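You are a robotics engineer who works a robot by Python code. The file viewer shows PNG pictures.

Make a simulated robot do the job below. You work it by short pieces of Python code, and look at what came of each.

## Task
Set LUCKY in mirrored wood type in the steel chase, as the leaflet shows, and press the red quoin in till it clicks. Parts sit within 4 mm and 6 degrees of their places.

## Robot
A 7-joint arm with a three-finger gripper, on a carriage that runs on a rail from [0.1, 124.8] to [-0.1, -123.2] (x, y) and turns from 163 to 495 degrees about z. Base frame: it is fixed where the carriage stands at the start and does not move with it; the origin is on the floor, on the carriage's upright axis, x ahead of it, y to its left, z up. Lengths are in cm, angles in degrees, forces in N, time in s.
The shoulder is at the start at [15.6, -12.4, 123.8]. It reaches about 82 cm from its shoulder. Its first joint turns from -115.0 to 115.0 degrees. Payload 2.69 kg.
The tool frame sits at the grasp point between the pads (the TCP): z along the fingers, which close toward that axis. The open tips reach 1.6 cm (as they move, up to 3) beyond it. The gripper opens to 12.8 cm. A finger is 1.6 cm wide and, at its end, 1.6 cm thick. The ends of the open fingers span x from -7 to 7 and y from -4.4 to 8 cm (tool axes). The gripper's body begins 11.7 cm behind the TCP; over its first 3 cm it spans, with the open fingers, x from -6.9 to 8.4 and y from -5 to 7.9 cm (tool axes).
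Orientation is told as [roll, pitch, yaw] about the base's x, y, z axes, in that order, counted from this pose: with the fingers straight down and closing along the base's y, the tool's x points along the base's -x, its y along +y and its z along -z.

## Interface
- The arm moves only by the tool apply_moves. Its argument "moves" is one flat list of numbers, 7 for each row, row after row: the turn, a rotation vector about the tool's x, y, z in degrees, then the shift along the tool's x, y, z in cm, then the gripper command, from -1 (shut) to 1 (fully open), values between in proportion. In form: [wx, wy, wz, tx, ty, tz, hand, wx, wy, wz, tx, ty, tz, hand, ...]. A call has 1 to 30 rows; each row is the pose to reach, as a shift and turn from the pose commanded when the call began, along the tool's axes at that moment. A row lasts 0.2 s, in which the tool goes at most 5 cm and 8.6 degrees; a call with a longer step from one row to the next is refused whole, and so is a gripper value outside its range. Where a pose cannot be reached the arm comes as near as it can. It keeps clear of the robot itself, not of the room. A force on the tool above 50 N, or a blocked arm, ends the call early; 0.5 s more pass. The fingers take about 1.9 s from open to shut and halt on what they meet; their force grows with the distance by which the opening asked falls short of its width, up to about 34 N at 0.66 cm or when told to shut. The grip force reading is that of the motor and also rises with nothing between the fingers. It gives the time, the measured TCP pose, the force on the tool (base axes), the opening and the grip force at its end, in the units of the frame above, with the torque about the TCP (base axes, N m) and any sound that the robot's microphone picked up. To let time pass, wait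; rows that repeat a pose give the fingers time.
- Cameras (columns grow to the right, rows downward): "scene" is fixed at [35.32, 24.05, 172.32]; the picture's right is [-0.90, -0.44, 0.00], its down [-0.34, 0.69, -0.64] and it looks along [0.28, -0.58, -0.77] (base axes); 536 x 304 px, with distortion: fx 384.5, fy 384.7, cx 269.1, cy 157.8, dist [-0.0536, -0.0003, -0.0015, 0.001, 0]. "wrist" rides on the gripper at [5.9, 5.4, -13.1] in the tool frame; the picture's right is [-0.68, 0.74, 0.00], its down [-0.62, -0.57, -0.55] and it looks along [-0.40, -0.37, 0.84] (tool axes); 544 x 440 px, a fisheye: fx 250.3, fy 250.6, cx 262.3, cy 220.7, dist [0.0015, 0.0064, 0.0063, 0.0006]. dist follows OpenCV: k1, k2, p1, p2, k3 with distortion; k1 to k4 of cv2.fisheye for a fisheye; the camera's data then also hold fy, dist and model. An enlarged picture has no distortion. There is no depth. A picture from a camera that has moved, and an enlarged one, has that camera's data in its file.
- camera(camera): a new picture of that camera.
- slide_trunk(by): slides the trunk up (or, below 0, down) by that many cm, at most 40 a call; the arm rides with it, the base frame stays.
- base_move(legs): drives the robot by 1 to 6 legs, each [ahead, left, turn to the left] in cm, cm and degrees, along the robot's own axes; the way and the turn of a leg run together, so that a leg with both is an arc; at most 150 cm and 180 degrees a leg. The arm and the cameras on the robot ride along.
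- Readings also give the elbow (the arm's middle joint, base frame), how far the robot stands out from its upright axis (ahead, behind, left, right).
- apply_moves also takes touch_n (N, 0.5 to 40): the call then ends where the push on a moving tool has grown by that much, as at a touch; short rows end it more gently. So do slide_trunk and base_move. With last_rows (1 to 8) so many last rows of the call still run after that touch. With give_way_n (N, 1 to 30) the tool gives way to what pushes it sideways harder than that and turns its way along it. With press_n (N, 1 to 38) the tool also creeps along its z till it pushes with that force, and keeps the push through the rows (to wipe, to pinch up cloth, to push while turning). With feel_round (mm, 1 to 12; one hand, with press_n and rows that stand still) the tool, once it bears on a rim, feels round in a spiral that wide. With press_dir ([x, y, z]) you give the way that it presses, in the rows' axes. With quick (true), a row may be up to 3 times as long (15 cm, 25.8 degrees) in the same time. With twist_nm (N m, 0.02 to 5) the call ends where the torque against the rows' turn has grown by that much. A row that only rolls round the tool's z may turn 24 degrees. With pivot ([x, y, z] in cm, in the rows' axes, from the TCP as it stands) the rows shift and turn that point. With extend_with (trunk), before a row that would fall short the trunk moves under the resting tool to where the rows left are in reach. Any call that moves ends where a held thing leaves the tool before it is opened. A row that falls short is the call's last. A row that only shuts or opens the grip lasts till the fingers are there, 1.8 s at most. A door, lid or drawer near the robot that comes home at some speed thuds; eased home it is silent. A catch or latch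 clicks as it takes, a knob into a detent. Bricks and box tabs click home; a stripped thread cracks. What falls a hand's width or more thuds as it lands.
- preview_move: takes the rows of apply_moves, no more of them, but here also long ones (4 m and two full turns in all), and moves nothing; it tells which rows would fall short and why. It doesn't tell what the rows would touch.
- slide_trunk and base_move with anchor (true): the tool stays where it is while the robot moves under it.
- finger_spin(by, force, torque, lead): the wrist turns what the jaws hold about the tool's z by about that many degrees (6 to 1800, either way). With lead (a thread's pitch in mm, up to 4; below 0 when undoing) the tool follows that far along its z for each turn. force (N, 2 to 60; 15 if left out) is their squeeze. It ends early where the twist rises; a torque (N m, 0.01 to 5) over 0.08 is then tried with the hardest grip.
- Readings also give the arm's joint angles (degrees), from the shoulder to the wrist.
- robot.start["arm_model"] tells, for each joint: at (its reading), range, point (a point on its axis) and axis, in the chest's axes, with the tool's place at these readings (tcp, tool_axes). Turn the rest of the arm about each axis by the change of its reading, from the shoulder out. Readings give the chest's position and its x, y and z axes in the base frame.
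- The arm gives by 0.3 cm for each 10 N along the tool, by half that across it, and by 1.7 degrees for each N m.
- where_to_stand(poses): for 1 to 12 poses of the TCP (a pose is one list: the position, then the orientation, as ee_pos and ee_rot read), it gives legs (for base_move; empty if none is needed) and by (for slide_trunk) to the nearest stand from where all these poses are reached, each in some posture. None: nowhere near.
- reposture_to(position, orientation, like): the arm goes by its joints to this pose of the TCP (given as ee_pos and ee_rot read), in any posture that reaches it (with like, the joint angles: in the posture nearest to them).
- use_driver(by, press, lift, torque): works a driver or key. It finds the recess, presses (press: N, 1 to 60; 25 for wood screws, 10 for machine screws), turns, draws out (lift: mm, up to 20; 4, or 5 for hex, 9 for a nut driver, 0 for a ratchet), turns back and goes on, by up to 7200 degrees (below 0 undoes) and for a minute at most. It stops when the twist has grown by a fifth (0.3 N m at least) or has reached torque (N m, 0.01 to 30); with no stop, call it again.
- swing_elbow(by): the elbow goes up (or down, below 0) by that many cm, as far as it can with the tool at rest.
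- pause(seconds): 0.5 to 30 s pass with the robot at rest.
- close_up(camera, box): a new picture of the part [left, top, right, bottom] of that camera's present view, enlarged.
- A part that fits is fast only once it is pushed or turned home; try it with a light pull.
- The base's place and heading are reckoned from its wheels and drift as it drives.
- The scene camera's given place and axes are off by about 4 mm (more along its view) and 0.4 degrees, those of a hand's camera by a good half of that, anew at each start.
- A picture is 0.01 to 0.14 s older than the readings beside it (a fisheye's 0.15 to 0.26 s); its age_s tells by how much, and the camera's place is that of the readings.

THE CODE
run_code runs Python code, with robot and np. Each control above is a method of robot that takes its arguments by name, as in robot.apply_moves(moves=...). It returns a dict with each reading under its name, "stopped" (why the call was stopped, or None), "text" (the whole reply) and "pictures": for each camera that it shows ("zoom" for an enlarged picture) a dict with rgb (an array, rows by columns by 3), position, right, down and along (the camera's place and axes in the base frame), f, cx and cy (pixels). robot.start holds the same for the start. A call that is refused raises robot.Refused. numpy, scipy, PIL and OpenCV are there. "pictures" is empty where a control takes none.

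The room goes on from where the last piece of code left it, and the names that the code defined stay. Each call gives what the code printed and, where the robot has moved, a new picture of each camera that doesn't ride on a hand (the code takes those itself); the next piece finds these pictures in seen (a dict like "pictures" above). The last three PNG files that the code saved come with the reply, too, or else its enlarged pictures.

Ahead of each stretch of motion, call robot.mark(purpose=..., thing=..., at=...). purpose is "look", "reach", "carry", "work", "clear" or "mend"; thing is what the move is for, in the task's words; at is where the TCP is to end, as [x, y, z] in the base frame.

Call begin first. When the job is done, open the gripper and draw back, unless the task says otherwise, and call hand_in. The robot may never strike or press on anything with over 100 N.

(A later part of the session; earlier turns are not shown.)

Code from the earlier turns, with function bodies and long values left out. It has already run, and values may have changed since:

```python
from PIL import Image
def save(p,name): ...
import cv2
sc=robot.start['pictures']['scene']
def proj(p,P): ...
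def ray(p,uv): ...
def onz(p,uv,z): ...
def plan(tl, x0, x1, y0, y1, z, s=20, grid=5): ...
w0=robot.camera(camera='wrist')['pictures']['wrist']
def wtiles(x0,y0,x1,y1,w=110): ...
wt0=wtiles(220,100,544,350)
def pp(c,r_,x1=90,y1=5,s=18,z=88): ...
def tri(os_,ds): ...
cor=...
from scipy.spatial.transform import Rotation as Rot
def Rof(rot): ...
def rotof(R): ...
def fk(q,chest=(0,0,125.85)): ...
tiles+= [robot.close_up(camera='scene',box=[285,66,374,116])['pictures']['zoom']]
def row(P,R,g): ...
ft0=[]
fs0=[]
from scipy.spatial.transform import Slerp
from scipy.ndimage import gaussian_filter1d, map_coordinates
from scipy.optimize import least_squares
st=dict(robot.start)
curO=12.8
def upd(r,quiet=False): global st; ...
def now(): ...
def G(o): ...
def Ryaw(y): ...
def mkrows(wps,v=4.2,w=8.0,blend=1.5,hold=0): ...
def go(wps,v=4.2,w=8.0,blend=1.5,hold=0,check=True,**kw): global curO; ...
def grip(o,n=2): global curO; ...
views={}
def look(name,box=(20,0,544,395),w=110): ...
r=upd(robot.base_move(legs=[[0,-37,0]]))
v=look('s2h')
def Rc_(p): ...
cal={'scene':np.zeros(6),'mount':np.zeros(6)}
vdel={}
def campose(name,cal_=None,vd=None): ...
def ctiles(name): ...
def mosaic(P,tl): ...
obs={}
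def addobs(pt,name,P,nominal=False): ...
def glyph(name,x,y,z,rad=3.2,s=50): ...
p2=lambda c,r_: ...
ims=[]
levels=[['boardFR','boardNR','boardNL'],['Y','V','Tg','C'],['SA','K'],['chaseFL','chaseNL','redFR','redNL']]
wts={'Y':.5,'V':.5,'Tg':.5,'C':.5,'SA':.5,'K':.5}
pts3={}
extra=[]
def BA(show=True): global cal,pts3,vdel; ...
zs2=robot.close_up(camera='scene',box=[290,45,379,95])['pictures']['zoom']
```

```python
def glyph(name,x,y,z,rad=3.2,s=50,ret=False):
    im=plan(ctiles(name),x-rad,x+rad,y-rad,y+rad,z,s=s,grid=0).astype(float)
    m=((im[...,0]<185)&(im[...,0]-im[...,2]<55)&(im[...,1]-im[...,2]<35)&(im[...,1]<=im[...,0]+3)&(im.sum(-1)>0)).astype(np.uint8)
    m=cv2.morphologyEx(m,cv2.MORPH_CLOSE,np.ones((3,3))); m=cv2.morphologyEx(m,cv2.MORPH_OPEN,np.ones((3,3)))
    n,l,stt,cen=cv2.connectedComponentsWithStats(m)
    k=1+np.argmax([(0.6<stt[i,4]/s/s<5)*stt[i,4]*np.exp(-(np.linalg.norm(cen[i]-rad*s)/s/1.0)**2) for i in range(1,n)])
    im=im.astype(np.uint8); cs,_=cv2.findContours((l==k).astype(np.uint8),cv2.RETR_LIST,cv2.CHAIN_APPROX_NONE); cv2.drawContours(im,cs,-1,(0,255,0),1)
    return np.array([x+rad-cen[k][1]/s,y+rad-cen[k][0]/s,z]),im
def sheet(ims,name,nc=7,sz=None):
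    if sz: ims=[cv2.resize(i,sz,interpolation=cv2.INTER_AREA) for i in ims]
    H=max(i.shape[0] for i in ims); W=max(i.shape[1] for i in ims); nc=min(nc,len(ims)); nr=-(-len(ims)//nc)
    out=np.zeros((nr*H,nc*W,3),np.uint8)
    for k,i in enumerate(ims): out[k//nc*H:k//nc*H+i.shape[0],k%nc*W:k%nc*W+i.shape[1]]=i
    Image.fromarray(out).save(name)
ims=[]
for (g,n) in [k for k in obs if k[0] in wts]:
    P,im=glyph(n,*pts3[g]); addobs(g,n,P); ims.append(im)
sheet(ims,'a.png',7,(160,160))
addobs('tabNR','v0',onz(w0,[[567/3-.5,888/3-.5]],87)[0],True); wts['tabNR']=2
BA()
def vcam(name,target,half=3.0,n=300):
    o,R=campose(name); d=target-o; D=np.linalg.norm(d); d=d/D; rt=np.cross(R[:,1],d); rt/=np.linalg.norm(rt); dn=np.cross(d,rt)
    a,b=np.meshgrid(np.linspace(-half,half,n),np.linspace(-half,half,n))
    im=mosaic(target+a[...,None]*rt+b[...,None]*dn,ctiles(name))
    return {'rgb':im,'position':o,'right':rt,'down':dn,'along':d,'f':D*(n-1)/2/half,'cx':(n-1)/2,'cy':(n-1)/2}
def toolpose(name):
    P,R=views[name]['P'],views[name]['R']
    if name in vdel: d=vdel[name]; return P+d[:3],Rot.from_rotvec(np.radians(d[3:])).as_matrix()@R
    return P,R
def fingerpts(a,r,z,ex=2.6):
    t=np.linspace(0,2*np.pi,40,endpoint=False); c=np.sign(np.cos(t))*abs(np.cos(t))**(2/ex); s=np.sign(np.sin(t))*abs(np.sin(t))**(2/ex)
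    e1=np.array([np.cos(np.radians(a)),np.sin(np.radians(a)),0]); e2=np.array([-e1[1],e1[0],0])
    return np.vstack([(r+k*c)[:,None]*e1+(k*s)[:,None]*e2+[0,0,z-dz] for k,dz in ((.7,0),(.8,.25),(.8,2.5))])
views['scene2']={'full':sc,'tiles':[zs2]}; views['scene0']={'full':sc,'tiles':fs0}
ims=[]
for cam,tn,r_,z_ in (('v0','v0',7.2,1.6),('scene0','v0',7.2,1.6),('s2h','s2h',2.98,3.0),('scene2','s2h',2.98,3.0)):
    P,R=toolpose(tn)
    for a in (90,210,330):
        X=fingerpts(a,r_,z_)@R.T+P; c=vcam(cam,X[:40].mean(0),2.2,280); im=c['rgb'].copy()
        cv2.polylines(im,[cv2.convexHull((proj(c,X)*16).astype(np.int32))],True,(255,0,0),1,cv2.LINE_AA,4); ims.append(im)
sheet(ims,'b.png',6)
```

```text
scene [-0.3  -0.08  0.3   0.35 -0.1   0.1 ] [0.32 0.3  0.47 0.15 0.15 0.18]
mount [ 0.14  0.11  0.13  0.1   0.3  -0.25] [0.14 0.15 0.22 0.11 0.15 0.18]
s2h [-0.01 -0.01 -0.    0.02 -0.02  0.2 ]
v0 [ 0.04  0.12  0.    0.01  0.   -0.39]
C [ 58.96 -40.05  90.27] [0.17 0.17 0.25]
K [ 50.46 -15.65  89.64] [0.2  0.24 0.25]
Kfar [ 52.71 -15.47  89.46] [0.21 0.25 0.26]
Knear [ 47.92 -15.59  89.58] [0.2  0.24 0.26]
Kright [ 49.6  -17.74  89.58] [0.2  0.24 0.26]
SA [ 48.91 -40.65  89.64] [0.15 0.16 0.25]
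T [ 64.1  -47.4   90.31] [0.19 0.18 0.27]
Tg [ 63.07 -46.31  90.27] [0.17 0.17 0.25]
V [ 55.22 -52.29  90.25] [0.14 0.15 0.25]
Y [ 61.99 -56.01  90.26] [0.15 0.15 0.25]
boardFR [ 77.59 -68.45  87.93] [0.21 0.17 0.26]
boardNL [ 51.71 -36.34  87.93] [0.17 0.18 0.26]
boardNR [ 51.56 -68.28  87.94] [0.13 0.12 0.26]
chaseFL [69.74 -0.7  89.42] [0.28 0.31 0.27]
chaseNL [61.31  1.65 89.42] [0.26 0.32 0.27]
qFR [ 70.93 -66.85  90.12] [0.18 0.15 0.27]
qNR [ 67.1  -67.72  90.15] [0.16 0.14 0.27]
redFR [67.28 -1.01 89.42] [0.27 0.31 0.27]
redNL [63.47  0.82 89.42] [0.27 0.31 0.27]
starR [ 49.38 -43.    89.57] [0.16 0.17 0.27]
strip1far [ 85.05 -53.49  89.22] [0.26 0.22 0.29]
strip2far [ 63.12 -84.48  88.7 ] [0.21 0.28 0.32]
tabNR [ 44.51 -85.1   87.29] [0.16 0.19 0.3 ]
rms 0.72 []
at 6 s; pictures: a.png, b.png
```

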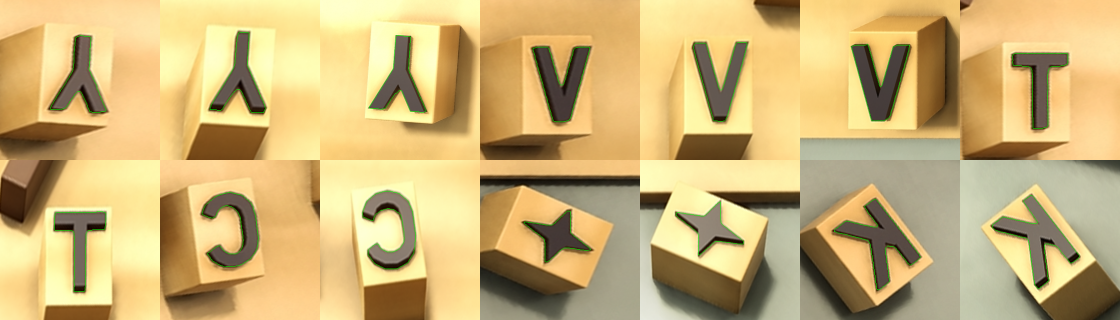

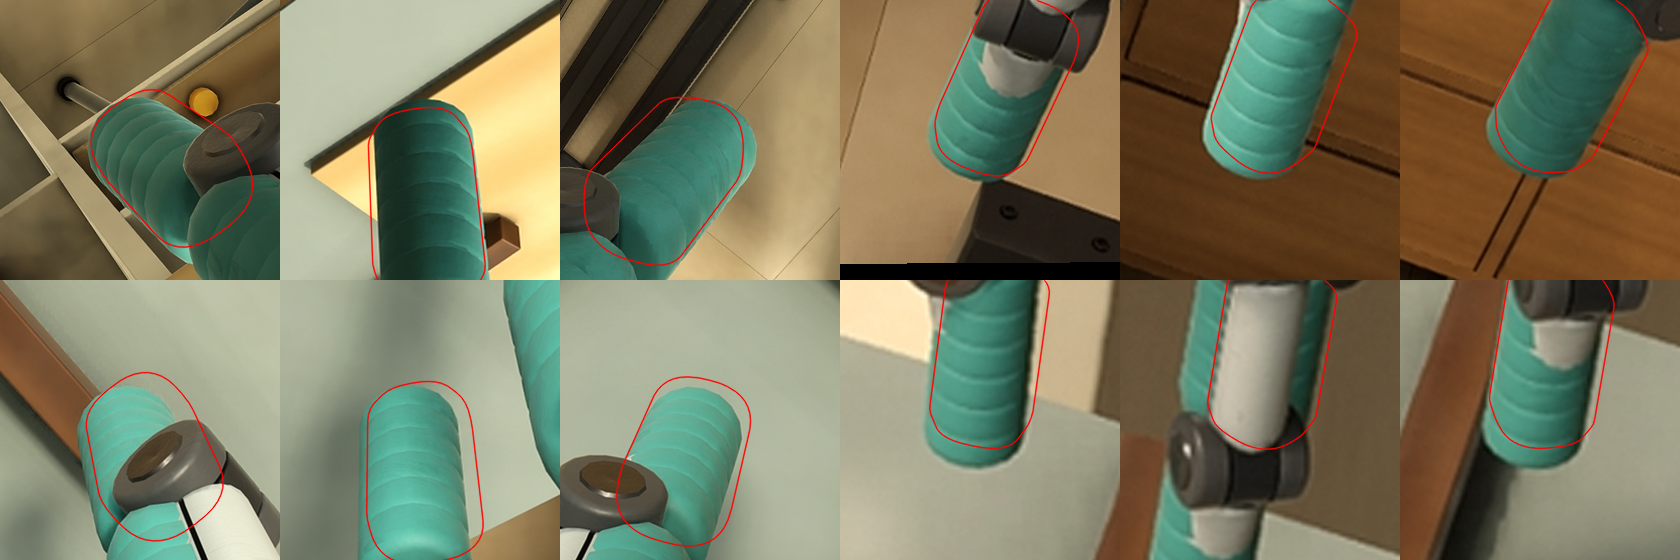

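```python
def tealmask(im):
    f=im.astype(float); return (f[...,1]-f[...,0])/(f[...,1]+f[...,0]+10)>0.11
def tipedge(name,a,r_,z_,PR=None):
    P,R=toolpose(name) if PR is None else PR
    X=fingerpts(a,r_,z_,2)@R.T+P; c=vcam(name,X[:40].mean(0),2.2,280)
    m=tealmask(c['rgb']).astype(np.uint8); cs,_=cv2.findContours(m,cv2.RETR_EXTERNAL,cv2.CHAIN_APPROX_NONE)
    hull=cv2.convexHull(proj(c,X).astype(np.float32)); E=np.vstack([k.reshape(-1,2) for k in cs if len(k)>50]).astype(float)
    ax=proj(c,X[:40].mean(0))-proj(c,X[80:].mean(0)); ax/=np.linalg.norm(ax)
    lim={90:5,210:-70,330:-25}[a] if not name.startswith('scene') else -30
    E=np.array([e for e in E if abs(cv2.pointPolygonTest(hull,tuple(e),True))<24 and (e-139.5)@ax>lim])[::3]
    return ray(c,E)@campose(name)[1]
tips={}
for n,r_,z_ in (('v0',7.2,1.6),('s2h',2.98,3.0)):
    for a in (90,210,330): tips[(n,a)]=tipedge(n,a,r_,z_)
def cyl(a,r,z,rad=.8,rr=.2,ex=2.0):
    t=np.linspace(0,2*np.pi,48,endpoint=False); c=np.sign(np.cos(t))*abs(np.cos(t))**(2/ex); s=np.sign(np.sin(t))*abs(np.sin(t))**(2/ex)
    e1=np.array([np.cos(np.radians(a)),np.sin(np.radians(a)),0]); e2=np.array([-e1[1],e1[0],0])
    return np.vstack([(r+k*c)[:,None]*e1+(k*s)[:,None]*e2+[0,0,z-dz] for k,dz in ((rad-rr,0),(rad-rr*.3,rr*.3),(rad,rr),(rad,3))])
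ang=np.linspace(0,2*np.pi,120,endpoint=False); NN=np.stack([np.cos(ang),np.sin(ang)],1)
def sildist(Xc,D):
    d=D.mean(0); d/=np.linalg.norm(d); e1=np.cross([0,1,0],d); e1/=np.linalg.norm(e1); e2=np.cross(d,e1)
    f=lambda X:np.stack([X@e1,X@e2],1)/(X@d)[:,None]
    return ((f(D)@NN.T)-(f(Xc)@NN.T).max(0)).max(1)*np.linalg.norm(Xc[0])
Rn=Rot.from_euler('xyz',[-33.2,0.04,132.64],degrees=True).as_matrix(); tn=np.array([5.9,5.4,-13.1])
def f(x):
    t=tn+Rn@x[:3]; R=Rn@Rot.from_rotvec(np.radians(x[3:6])).as_matrix(); res=[]
    for (n,a),D in tips.items():
        r_,z_=(x[6],x[7]) if n=='v0' else (x[8],x[9])
        res.append(sildist((cyl(a,r_,z_,x[10],x[11],x[12])-t)@R,D)/0.05)
    res.append(x[:6]/[.17,.17,.25,.2,.2,.2]); res.append([(x[6]-7.2)/.03,(x[7]-1.6)/.04,(x[8]-2.98)/.05,(x[10]-.8)/.05,(x[11]-.2)/.1,(x[12]-2.2)/.5])
    return np.concatenate(res)
s=least_squares(f,[0,0,0,0,0,0,7.2,1.6,2.98,3,.8,.2,2.1],loss='soft_l1'); print(s.x.round(3),np.sqrt(np.diag(np.linalg.inv(s.jac.T@s.jac))).round(3),np.sqrt((s.fun**2).mean())*.05)
print(tn+Rn@s.x[:3])
print(fk(st['joint angles'],st['chest position'])[0],st['ee_pos'],st['chest position'],st['chest axes'],st['robot x, y, heading'])
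for i in range(3): print(robot.camera(camera='wrist')['pictures']['wrist']['position'])
```

```text
[ 0.124 -0.065 -0.183  0.095  0.345 -0.072  7.195  1.601  2.983  3.024
  0.763  0.114  2.033] [0.053 0.067 0.088 0.134 0.167 0.055 0.029 0.04  0.014 0.047 0.006 0.075
 0.068] 0.011084450913770551
[  5.92936035   5.5959762  -13.21813055]
[ 59.83605946 -73.65360429  98.9881816 ] [60.07, -73.5, 99.06] [-0.02, -37.12, 125.85] [[1.0, 0.0029, -0.0001], [-0.0029, 1.0, 0.0003], [0.0001, -0.0003, 1.0]] [0.03, -37.18, 0.1]
[ 64.48 -66.85 111.97]
[ 64.48 -66.85 111.97]
[ 64.48 -66.85 111.97]
at 6 s; pictures: none, as the robot has not moved
```

```python
t_tc=tn+Rn@s.x[:3]; R_tc=Rn@Rot.from_rotvec(np.radians(s.x[3:6])).as_matrix()
def campose(name,cal_=None,vd=None):
    cal_=cal if cal_ is None else cal_; vd=vdel if vd is None else vd
    V=views[name]
    if name.startswith('scene'):
        if 'Rc' not in V: V['Rc']=Rc_(V['full'])
        R=V['Rc']; o=np.array(V['full']['position'],float); e=cal_['scene']
    else:
        P,Rt=V['P'],V['R']
        if name in vd: d=vd[name]; P=P+d[:3]; Rt=Rot.from_rotvec(np.radians(d[3:])).as_matrix()@Rt
        o=P+Rt@t_tc; R=Rt@R_tc; e=cal_['mount']*0.3
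    return o+R@e[:3],R@Rot.from_rotvec(np.radians(e[3:])).as_matrix()
cal['mount']*=0
p3=lambda c,r_:pp(c,r_,73,-60,60,89)
addobs('s2a','scene',p3(220,811),True); addobs('s2b','scene',p3(226,876),True); addobs('s2a','s2h',p2(941,841),True); addobs('s2b','s2h',p2(945,873),True)
addobs('strip2far','scene',p3(1385,649),True); addobs('s2c','scene',p3(1393,714),True); addobs('s2c','v0',pp(1638,491),True)
BA()
def lplan(name,c,a,L,W,s=80,slope=0,grid=1):
    # local view: right = direction a (deg), up = a+90
    e1=np.array([np.cos(np.radians(a)),np.sin(np.radians(a)),0]); e2=np.array([-e1[1],e1[0],0]); e1=e1*np.cos(np.radians(slope))+[0,0,np.sin(np.radians(slope))]
    A,B=np.meshgrid(np.arange(-L*s/2,L*s/2)/s,-np.arange(-W*s/2,W*s/2)/s)
    im=mosaic(np.array(c)+A[...,None]*e1+B[...,None]*e2,ctiles(name)).copy()
    return im
def drawrect(im,s,L,W,cx=0,cy=0,col=(255,0,255),dash=True):
    H_,W_=im.shape[:2]; cs=[(cx-L/2,cy-W/2),(cx+L/2,cy-W/2),(cx+L/2,cy+W/2),(cx-L/2,cy+W/2)]
    for a,b in zip(cs,cs[1:]+cs[:1]):
        n=max(2,int(np.hypot(b[0]-a[0],b[1]-a[1])*s/10))
        for t in np.linspace(0,1,n):
            x=W_/2+(a[0]+t*(b[0]-a[0]))*s; y=H_/2-(a[1]+t*(b[1]-a[1]))*s
            cv2.circle(im,(int(x*16),int(y*16)),14,col,-1,cv2.LINE_AA,4)
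    return im
A=(pts3['s2a']+pts3['s2b'])/2; B=(pts3['strip2far']+pts3['s2c'])/2; d=A-B; print((A+B)/2,np.linalg.norm(d),np.degrees(np.arctan2(d[1],d[0])),np.degrees(np.arcsin(d[2]/np.linalg.norm(d))))
s2c=(A+B)/2; s2a=np.degrees(np.arctan2(d[1],d[0])); s2s=np.degrees(np.arcsin(d[2]/np.linalg.norm(d)))
sheet([drawrect(lplan(n,s2c,s2a,24,4.5,70,s2s),70,np.linalg.norm(d),1.2) for n in ('scene','v0','s2h')],'a.png',1)
```

```text
scene [-0.51 -0.18 -0.34  0.35 -0.16  0.11] [0.31 0.29 0.39 0.14 0.14 0.15]
mount [ 0.05  0.09  0.16 -0.05  0.07 -0.15] [0.17 0.17 0.26 0.18 0.19 0.21]
s2h [-0.02 -0.01 -0.01  0.02 -0.01  0.28]
v0 [ 0.19  0.17  0.01 -0.05 -0.01 -0.19]
C [ 59.21 -39.87  90.51] [0.11 0.11 0.12]
K [ 50.66 -15.37  89.88] [0.15 0.17 0.13]
Kfar [ 52.91 -15.18  89.73] [0.15 0.18 0.16]
Knear [ 48.1  -15.31  89.83] [0.15 0.18 0.16]
Kright [ 49.8  -17.47  89.83] [0.15 0.17 0.15]
SA [ 49.11 -40.48  89.88] [0.1  0.11 0.13]
T [ 64.38 -47.24  90.56] [0.13 0.12 0.16]
Tg [ 63.35 -46.15  90.51] [0.1  0.1  0.12]
V [ 55.46 -52.15  90.49] [0.09 0.09 0.12]
Y [ 62.26 -55.89  90.5 ] [0.08 0.09 0.12]
boardFR [ 77.93 -68.36  88.16] [0.12 0.1  0.14]
boardNL [ 51.93 -36.14  88.16] [0.12 0.13 0.14]
boardNR [ 51.79 -68.2   88.17] [0.08 0.08 0.14]
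chaseFL [69.98 -0.33 89.75] [0.2  0.23 0.16]
chaseNL [61.52  2.02 89.75] [0.19 0.24 0.16]
qFR [ 71.24 -66.74  90.37] [0.1  0.08 0.16]
qNR [ 67.4  -67.62  90.39] [0.08 0.08 0.16]
redFR [67.51 -0.65 89.75] [0.2  0.23 0.16]
redNL [63.69  1.19 89.75] [0.2  0.23 0.16]
s2a [ 60.45 -63.87  89.72] [0.08 0.08 0.16]
s2b [ 59.35 -64.01  89.69] [0.08 0.08 0.16]
s2c [ 62.39 -84.69  88.86] [0.16 0.25 0.23]
starR [ 49.6  -42.84  89.79] [0.12 0.12 0.17]
strip1far [ 85.39 -53.31  89.51] [0.18 0.15 0.19]
strip2far [ 63.48 -84.53  88.87] [0.16 0.25 0.23]
tabNR [ 44.73 -85.1   87.52] [0.14 0.17 0.21]
rms 0.72 []
[ 61.41593972 -74.27639912  89.28503757] 20.909877601490024 98.36402588228982 2.3051218685118813
at 6 s; pictures: a.png
```

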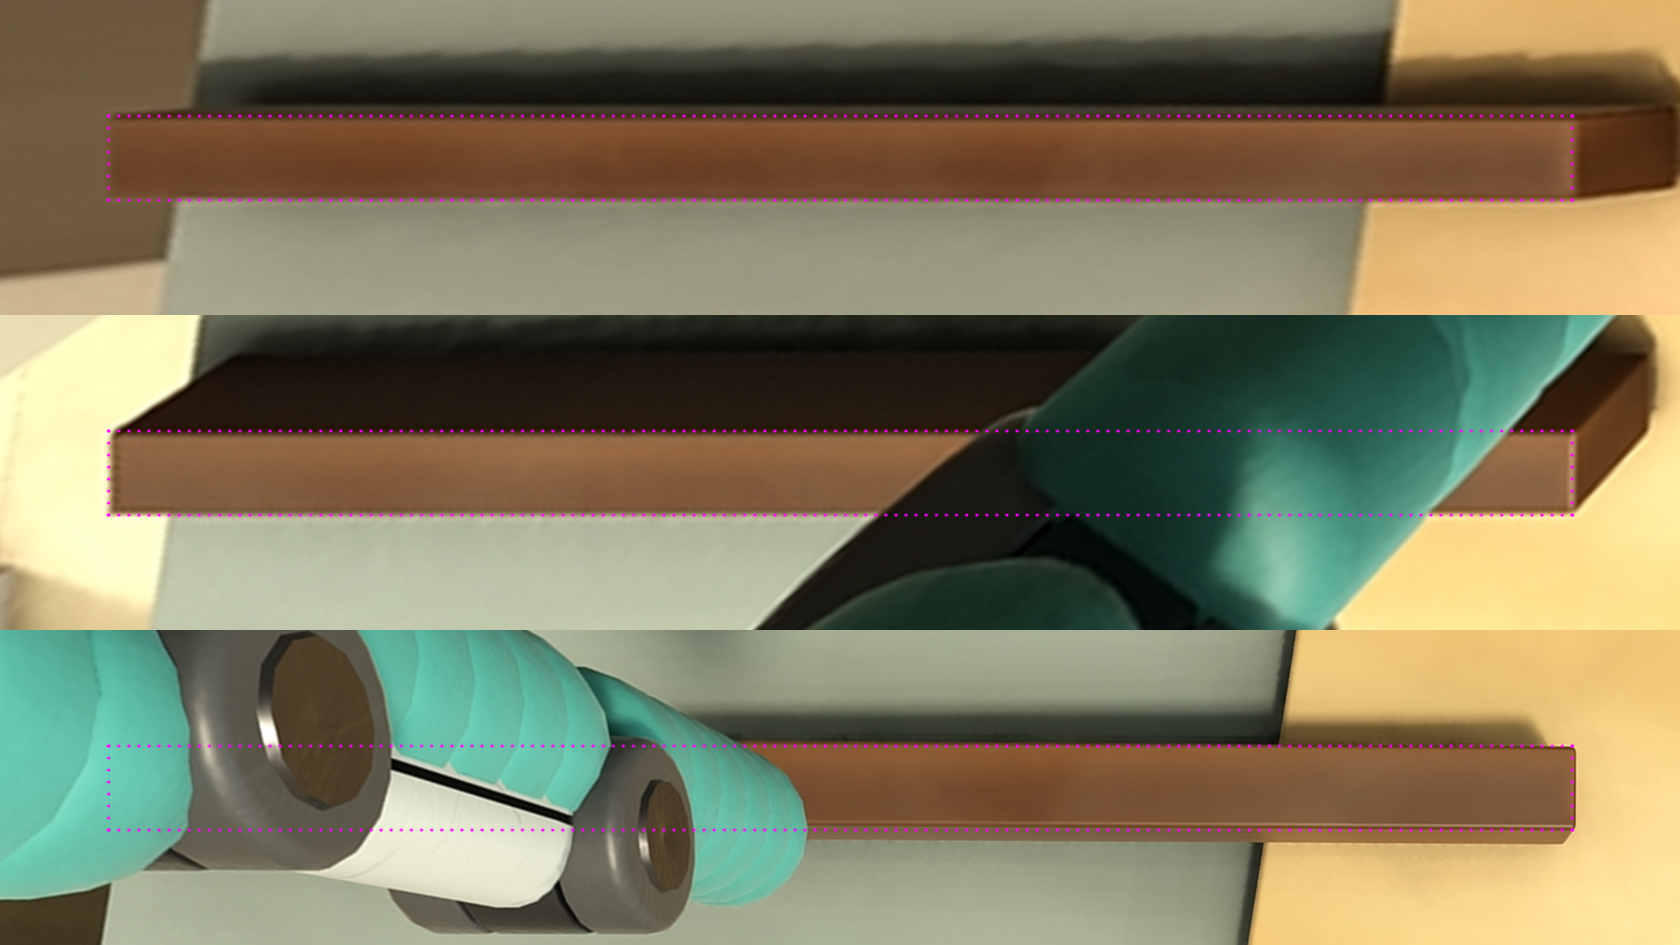

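```python
def dirv(a): return np.array([np.cos(np.radians(a)),np.sin(np.radians(a)),0])
Z=np.array([0,0,1.])
def Rxy(x,y):
    x=x/np.linalg.norm(x); y=y-x*(x@y); y/=np.linalg.norm(y); return np.stack([x,y,np.cross(x,y)],1)
Rg=Rxy(dirv(s2a)+Z*np.tan(np.radians(2.1)),dirv(s2a-90))
Pg=np.array([s2c[0],s2c[1],89.32])-Rg@np.array([0,0.47,2.96-0.65]); print(Pg,rotof(Rg))
robot.mark(purpose='reach',thing='first wooden strip',at=list(Pg))
go([(Pg+[0,0,3],Rg,3.4),(Pg,Rg,3.4)],v=2.5,blend=.6)
v=look('s2g',box=(100,0,420,330))
sheet([drawrect(lplan('s2g',s2c,s2a,24,7,70,2.1),70,20.95,1.2)],'a.png',1)
def camchk(): 
    P,R=now(); print('cam in tool',(R.T@(robot.camera(camera='wrist')['pictures']['wrist']['position']-P)).round(2))
camchk()
```

```text
[ 60.96325161 -74.42851285  91.62844859] [  0.           2.1        -81.63597412]
{'time_s': 7.2, 'stopped': None, 'ee_pos': [60.91, -74.61, 91.55], 'ee_rot': [0.3, 1.9, -81.9], 'ft_force': [0.3, 0.5, 0.0], 'moment': [0.02, 0.02, -0.01], 'opening': 3.37, 'gripper_force': 0.1, 'joint angles': [30.0, 6.7, 81.6, 34.3, -20.1, 77.0, 23.0]}
["joints allow a turn about the tool's z of: [160.0, -190.0]"]
cam in tool [  6.14   5.35 -12.86]
at 7 s; pictures: scene, a.png
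```

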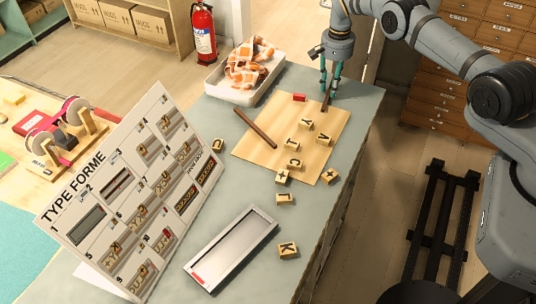

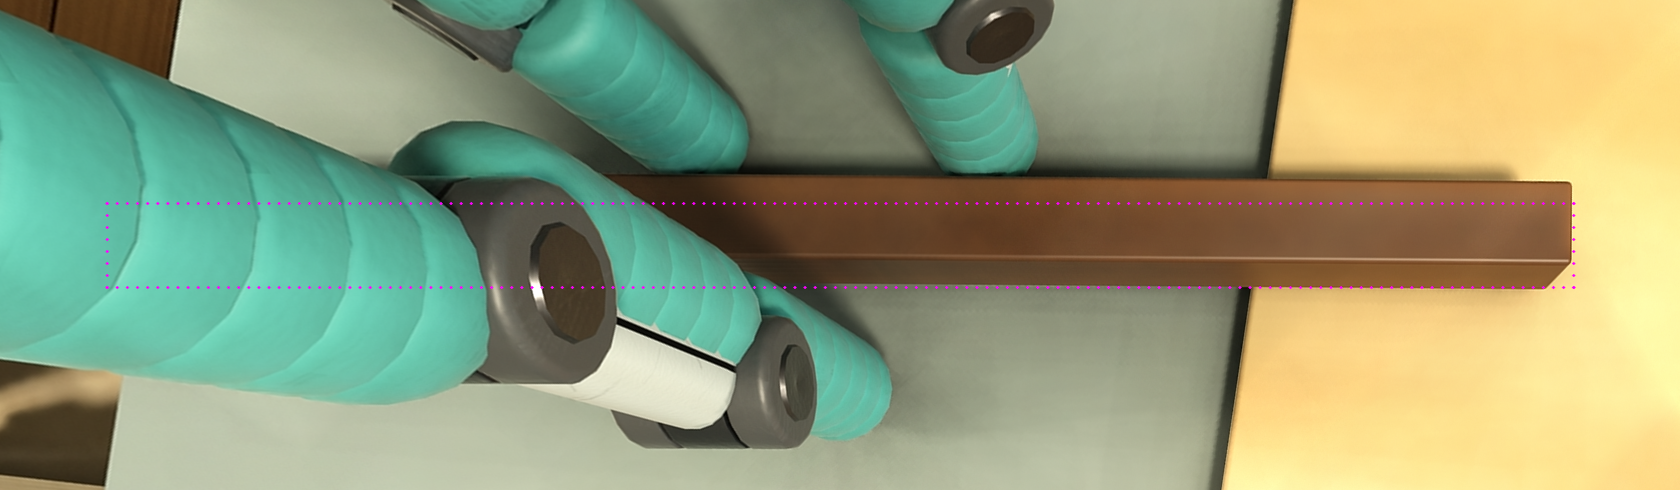

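```python
v=look('s2g')
def slook(name,P,half=(45,25),n=1):
    tl=[]
    for Q in np.atleast_2d(P):
        c=proj(sc,Q); x0=int(np.clip(c[0]-44,0,536-89)); y0=int(np.clip(c[1]-25,0,304-50))
        tl.append(robot.close_up(camera='scene',box=[x0,y0,x0+89,y0+50])['pictures']['zoom'])
    views[name]={'full':sc,'tiles':tl}
slook('scene3',[[61,-74,89.3]])
def crops(pairs,half=1.0,n=200):
    ims=[]
    for p,nm in pairs:
        X=pts3[p]; im=plan(ctiles(nm),X[0]-half,X[0]+half,X[1]-half,X[1]+half,X[2],s=n/2/half,grid=0)[:n,:n].copy()
        cv2.circle(im,(n//2,n//2),2,(255,0,255),-1); cv2.putText(im,p+' '+nm,(2,12),0,.45,(0,0,255),1); ims.append(im)
    return ims
sheet(crops([(p,n) for n in ('s2h','s2g') for p in ('boardFR','boardNR','qFR','qNR','s2a','s2b','tabNR')]),'a.png',7)
ims=[]
for cam,tn_,r_,z_ in (('scene2','s2h',2.98,3.02),('scene3','s2g',2.49,3.0)):
    P,R=toolpose(tn_)
    c=vcam(cam,P+R[:,2]*2,4.5,560); im=c['rgb'].copy()
    for a in (90,210,330):
        X=cyl(a,r_,z_,.77,.11)@R.T+P; cv2.polylines(im,[cv2.convexHull((proj(c,X)*16).astype(np.int32))],True,(255,0,0),1,cv2.LINE_AA,4)
    ims.append(im)
sheet(ims,'b.png',2)
sheet([drawrect(lplan('scene3',s2c,s2a,24,4,70,2.1),70,20.95,1.2)],'c.png',1)
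print(fk(st['joint angles'],st['chest position'])[0],st['chest position'],st['chest axes'])
```

```text
[ 60.79179759 -74.76880425  91.54801947] [-0.02, -37.09, 125.84] [[1.0, 0.003, -0.0001], [-0.003, 1.0, 0.0001], [0.0001, -0.0001, 1.0]]
at 7 s; pictures: a.png, b.png, c.png
```

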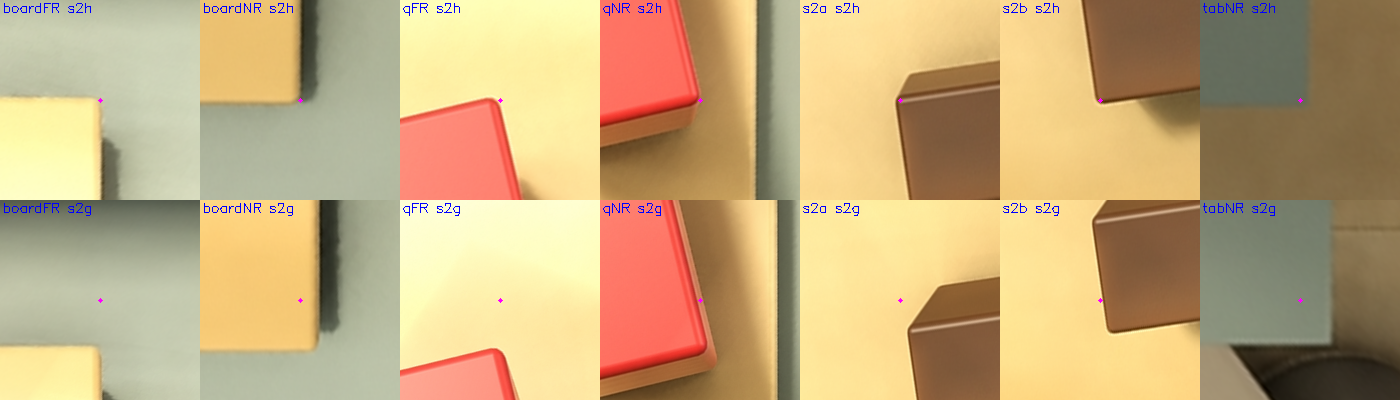

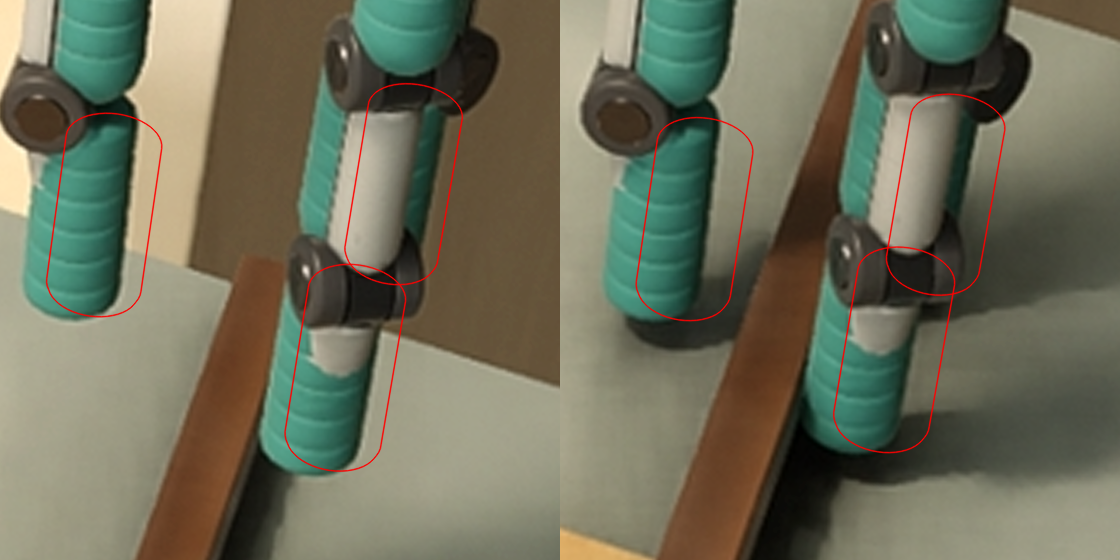

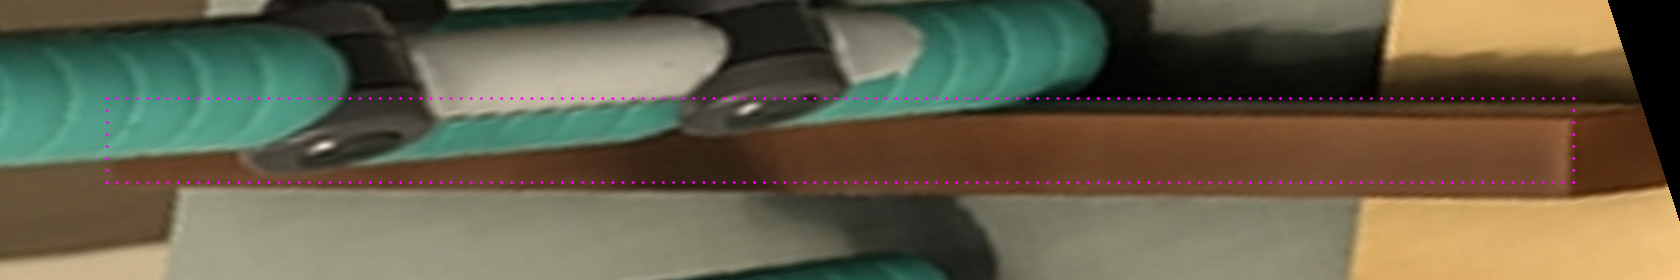

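```python
upd(robot.pause(seconds=0.5))
v=look('s2r'); camchk(); print(v['full']['age_s'])
sheet(crops([(p,n) for n in ('s2g','s2r') for p in ('boardFR','boardNR','qFR','qNR','s2a','s2b','tabNR')]),'a.png',7)
```

```text
{'time_s': 7.7, 'stopped': None, 'ee_pos': [60.91, -74.6, 91.56], 'ee_rot': [0.4, 1.9, -81.9], 'ft_force': [0.3, 0.0, -0.9], 'moment': [0.0, -0.04, 0.01], 'opening': 3.37, 'gripper_force': 0.1, 'joint angles': [29.9, 6.8, 81.5, 34.5, -20.0, 76.8, 23.0]}
['mean force: [-0.21, -0.18, -0.01]']
cam in tool [  6.15   5.36 -12.85]
0.25
at 8 s; pictures: scene, a.png
```

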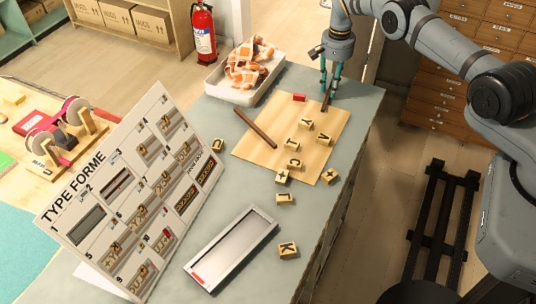

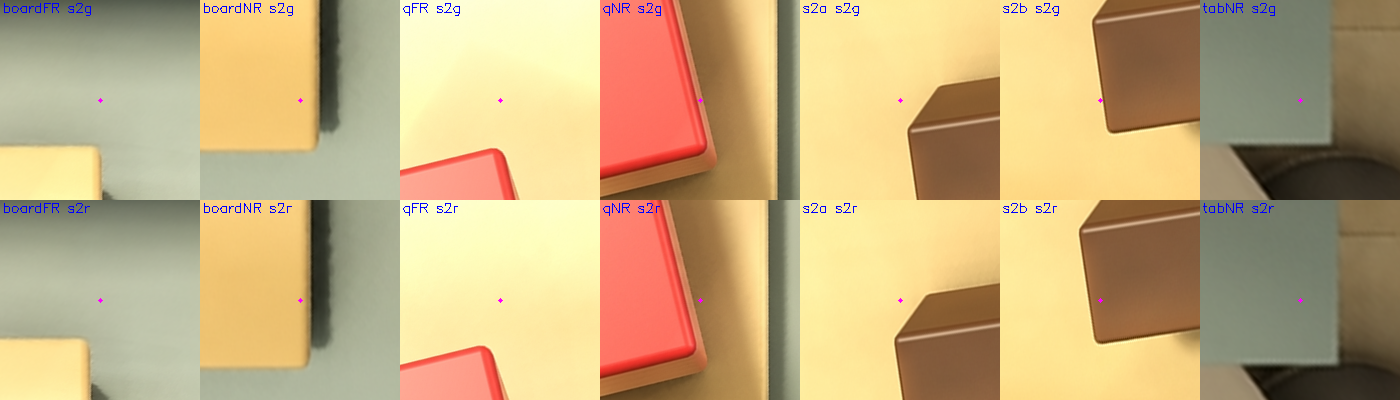

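```python
def fromcrop(p,nm,c,r_,half=1.0,n=200):
    X=pts3[p]; s_=n/2/half; addobs(p,nm,[X[0]+half-r_/s_,X[1]+half-c/s_,X[2]])
for p,(c,r_) in {'boardFR':(91,139),'boardNR':(111,168),'qFR':(92,145),'qNR':(98,154),'tabNR':(139,165)}.items(): fromcrop(p,'s2r',c,r_)
vsig={'v0':[.15,.15,.07,.12,.12,.2],'s2h':[.5,.5,.3,.3,.3,.8]}
def BA(show=True,only=None):
    global cal,vdel,pts3
    names=sorted({n for _,n in obs if not n.startswith('scene')})
    pn=[p for p in sorted({p for p,_ in obs}) if sum(1 for q,_ in obs if q==p)>=2]
    X0=[]
    for p in pn:
        L=[(campose(n),d) for (q,n),d in obs.items() if q==p]; X0.append(pts3[p] if p in pts3 else tri([l[0][0] for l in L],[l[0][1]@l[1] for l in L])[0])
    x0=np.concatenate([cal['scene'],cal['mount']]+[vdel.get(n,np.zeros(6)) for n in names]+X0)
    keys=[k for k in obs if k[0] in pn]; alln=sorted({n for _,n in keys})
    Dn=np.array([obs[k] for k in keys]); pi=np.array([pn.index(k[0]) for k in keys]); ni=np.array([alln.index(k[1]) for k in keys])
    sg=np.array([(0.0006 if k[1].startswith('scene') else 0.0012)*wts.get(k[0],1) for k in keys])
    def unpack(x): return {'scene':x[:6],'mount':x[6:12]},{n:x[12+6*i:18+6*i] for i,n in enumerate(names)},x[12+6*len(names):].reshape(-1,3)
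    def f(x):
        c,vd,X=unpack(x); cp=[campose(n,c,vd) for n in alln]; O=np.array([a for a,_ in cp]); RR=np.array([b for _,b in cp])
        d=np.einsum('nij,ni->nj',RR[ni],X[pi]-O[ni]); d/=np.linalg.norm(d,axis=1,keepdims=True)
        res=[((d-Dn)/sg[:,None]).ravel(),c['scene']/[.4,.4,.6,.35,.35,.35],c['mount']/[.2,.22,.3,.4,.4,.25]]
        for n in names: res.append(vd[n]/vsig.get(n,[.07,.07,.07,.15,.15,.15]))
        for L in levels:
            zs=np.array([X[pn.index(p)][2] for p in L if p in pn]); res.append((zs-zs.mean())/0.02)
        for fn in extra: res.append(np.atleast_1d(fn(dict(zip(pn,X)),c)))
        return np.concatenate(res)
    s=least_squares(f,x0,loss='soft_l1',f_scale=2)
    cal,vd,X=unpack(s.x); vdel.update(vd); pts3.update(dict(zip(pn,X))); sd=np.sqrt(np.diag(np.linalg.pinv(s.jac.T@s.jac)))
    if show:
        print('scene',cal['scene'].round(2));print('mount',(cal['mount']*.3).round(2),(sd[6:12]*.3).round(2))
        for n in names: print(n,vdel[n].round(2))
        for i,p in enumerate(pn):
            if only is None or p in only: print(p,X[i].round(2),sd[12+6*len(names)+3*i:][:3].round(2))
        e=np.linalg.norm(s.fun[:3*len(keys)].reshape(-1,3),axis=1); print('rms',np.sqrt((e**2).mean()).round(2),[(k,round(a,1)) for k,a in zip(keys,e) if a>2.5])
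BA()
A=(pts3['s2a']+pts3['s2b'])/2; B=(pts3['strip2far']+pts3['s2c'])/2; d=A-B; s2c=(A+B)/2; s2a=np.degrees(np.arctan2(d[1],d[0])); print(s2c,s2a,np.linalg.norm(d))
P,R=toolpose('s2r'); print('strip top in tool',R.T@(s2c-P))
sheet([drawrect(lplan('s2r',s2c,s2a,24,7,70,2.1),70,20.95,1.2)],'a.png',1)
```

```text
scene [ 0.06 -0.27  0.16  0.35 -0.13 -0.06]
mount [-0.01 -0.    0.   -0.02 -0.09 -0.01] [0.06 0.06 0.09 0.09 0.1  0.07]
s2h [-0.47 -0.08  0.08  0.14 -0.01  0.68]
s2r [ 0.    0.01 -0.04  0.01  0.02 -0.04]
v0 [ 0.01 -0.01  0.03 -0.08  0.01 -0.01]
C [ 58.64 -40.03  90.81] [0.11 0.12 0.13]
K [ 50.11 -15.74  90.17] [0.14 0.17 0.13]
Kfar [ 52.35 -15.55  89.99] [0.14 0.17 0.16]
Knear [ 47.57 -15.69  90.1 ] [0.14 0.17 0.16]
Kright [ 49.26 -17.82  90.1 ] [0.14 0.17 0.16]
SA [ 48.63 -40.66  90.17] [0.1  0.11 0.13]
T [ 63.79 -47.34  90.85] [0.13 0.13 0.16]
Tg [ 62.75 -46.25  90.81] [0.11 0.11 0.13]
V [ 54.93 -52.24  90.79] [0.09 0.1  0.13]
Y [ 61.7  -55.92  90.8 ] [0.09 0.1  0.13]
boardFR [ 77.3  -68.23  88.48] [0.13 0.1  0.13]
boardNL [ 51.4  -36.35  88.47] [0.12 0.13 0.13]
boardNR [ 51.37 -68.21  88.48] [0.09 0.09 0.13]
chaseFL [69.26 -0.77 89.96] [0.19 0.22 0.16]
chaseNL [60.87  1.55 89.96] [0.18 0.22 0.16]
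qFR [ 70.67 -66.66  90.7 ] [0.11 0.1  0.15]
qNR [ 66.84 -67.56  90.7 ] [0.1  0.09 0.15]
redFR [66.82 -1.09 89.97] [0.19 0.22 0.16]
redNL [63.02  0.72 89.97] [0.18 0.22 0.16]
s2a [ 59.94 -63.87  90.02] [0.09 0.09 0.16]
s2b [ 58.84 -64.01  89.99] [0.09 0.09 0.15]
s2c [ 61.88 -84.51  89.21] [0.17 0.25 0.23]
starR [ 49.1  -42.99  90.1 ] [0.12 0.12 0.17]
strip1far [ 84.66 -53.32  89.78] [0.19 0.16 0.19]
strip2far [ 62.97 -84.36  89.21] [0.17 0.25 0.23]
tabNR [ 44.41 -85.07  87.79] [0.14 0.15 0.18]
rms 0.65 []
[ 60.90882172 -74.18763008  89.60572553] 98.42193539088576 20.734631881470886
strip top in tool [0.3347011  0.03822037 1.92842114]
at 8 s; pictures: a.png
```

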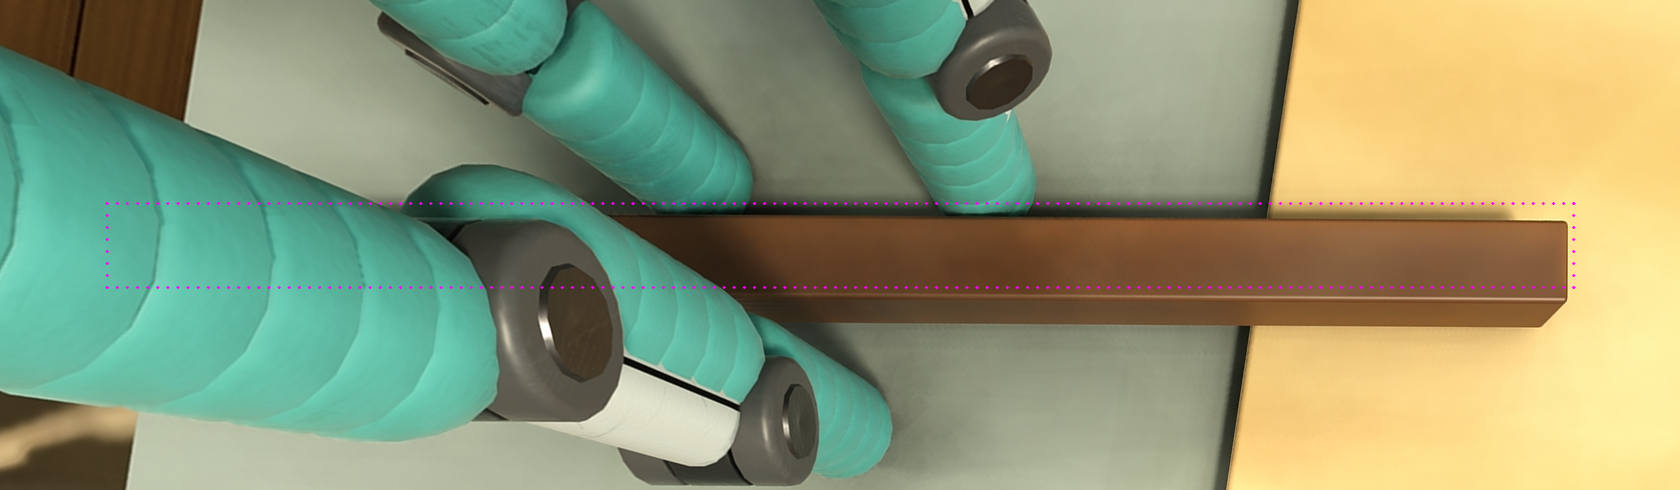

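```python
r=upd(robot.apply_moves(moves=[0,0,0,0.2,-0.22,-0.33,G(3.0)]+[0,0,0,0.2,-0.22,-0.33,G(2.5)]+[0,0,0,0.2,-0.22,-0.33,G(1.7)]*4)); curO=1.7
v=look('s2c',box=(100,0,420,330))
def inhand(name,c,L,W,s=70):
    P,R=toolpose(name); A,B=np.meshgrid(np.arange(-L*s/2,L*s/2)/s,np.arange(-W*s/2,W*s/2)/s)
    return mosaic(P+R@np.array(c)+A[...,None]*R[:,0]+B[...,None]*R[:,1],ctiles(name)).copy()
sheet([drawrect(inhand('s2c',[0,.47,2.26],24,7),70,20.8,1.2)],'a.png',1)
```

```text
{'time_s': 9.3, 'stopped': None, 'ee_pos': [60.7, -74.26, 91.72], 'ee_rot': [0.4, 1.9, -82.0], 'ft_force': [-0.6, -0.6, -0.2], 'moment': [0.0, 0.01, 0.03], 'opening': 2.12, 'gripper_force': 15.9, 'joint angles': [28.8, 8.3, 79.4, 38.5, -19.1, 74.4, 23.5]}
['mean force: [-0.01, -0.16, 0.03]', "joints allow a turn about the tool's z of: [160.0, -200.0]"]
at 9 s; pictures: scene, a.png
```

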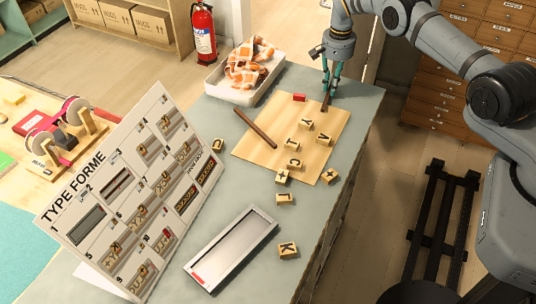

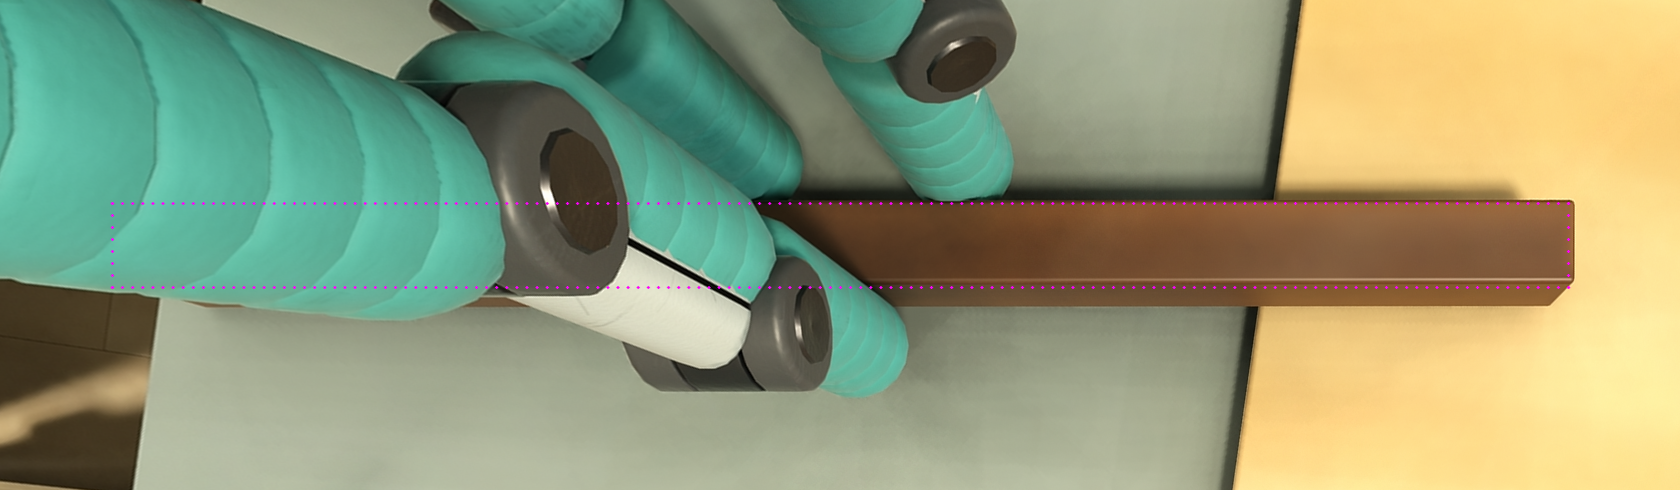

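```python
chC=np.array([61.97,-10.89,89.9]); chA=74.6
def cu(): return dirv(chA)
def cv_(): return dirv(chA+90)
Rs=Rxy(cu(),-cv_()); Pt=chC-2.5*cv_()-Rs@[0,.42,0]; Pt[2]=95.3
robot.mark(purpose='carry',thing='first wooden strip',at=[Pt[0],Pt[1],93.0])
P,R=now()
go([(P+[0,0,5.5],R,None),(Pt+[-.5,-3,2],Rs,None),(Pt,Rs,None)],v=4,blend=1.2,hold=3)
v=look('c1'); camchk(); save(v['full'],'b.png')
im=lplan('c1',chC,chA,26,12,65); drawrect(im,65,23.6,8.95); drawrect(im,65,21.2,6.55); Image.fromarray(im).save('a.png')
```

```text
{'time_s': 13.8, 'stopped': None, 'ee_pos': [63.58, -11.58, 95.41], 'ee_rot': [0.0, 0.3, -105.2], 'ft_force': [-1.0, -0.3, 0.2], 'moment': [0.02, 0.02, -0.01], 'opening': 2.12, 'gripper_force': 15.3, 'joint angles': [-30.3, 8.9, 63.2, 66.7, -15.3, 58.3, 111.1]}
['mean force: [0.28, 0.32, -0.33]', "joints allow a turn about the tool's z of: [70.0, -290.0]"]
cam in tool [  6.09   5.28 -12.85]
at 14 s; pictures: scene, b.png, a.png
```

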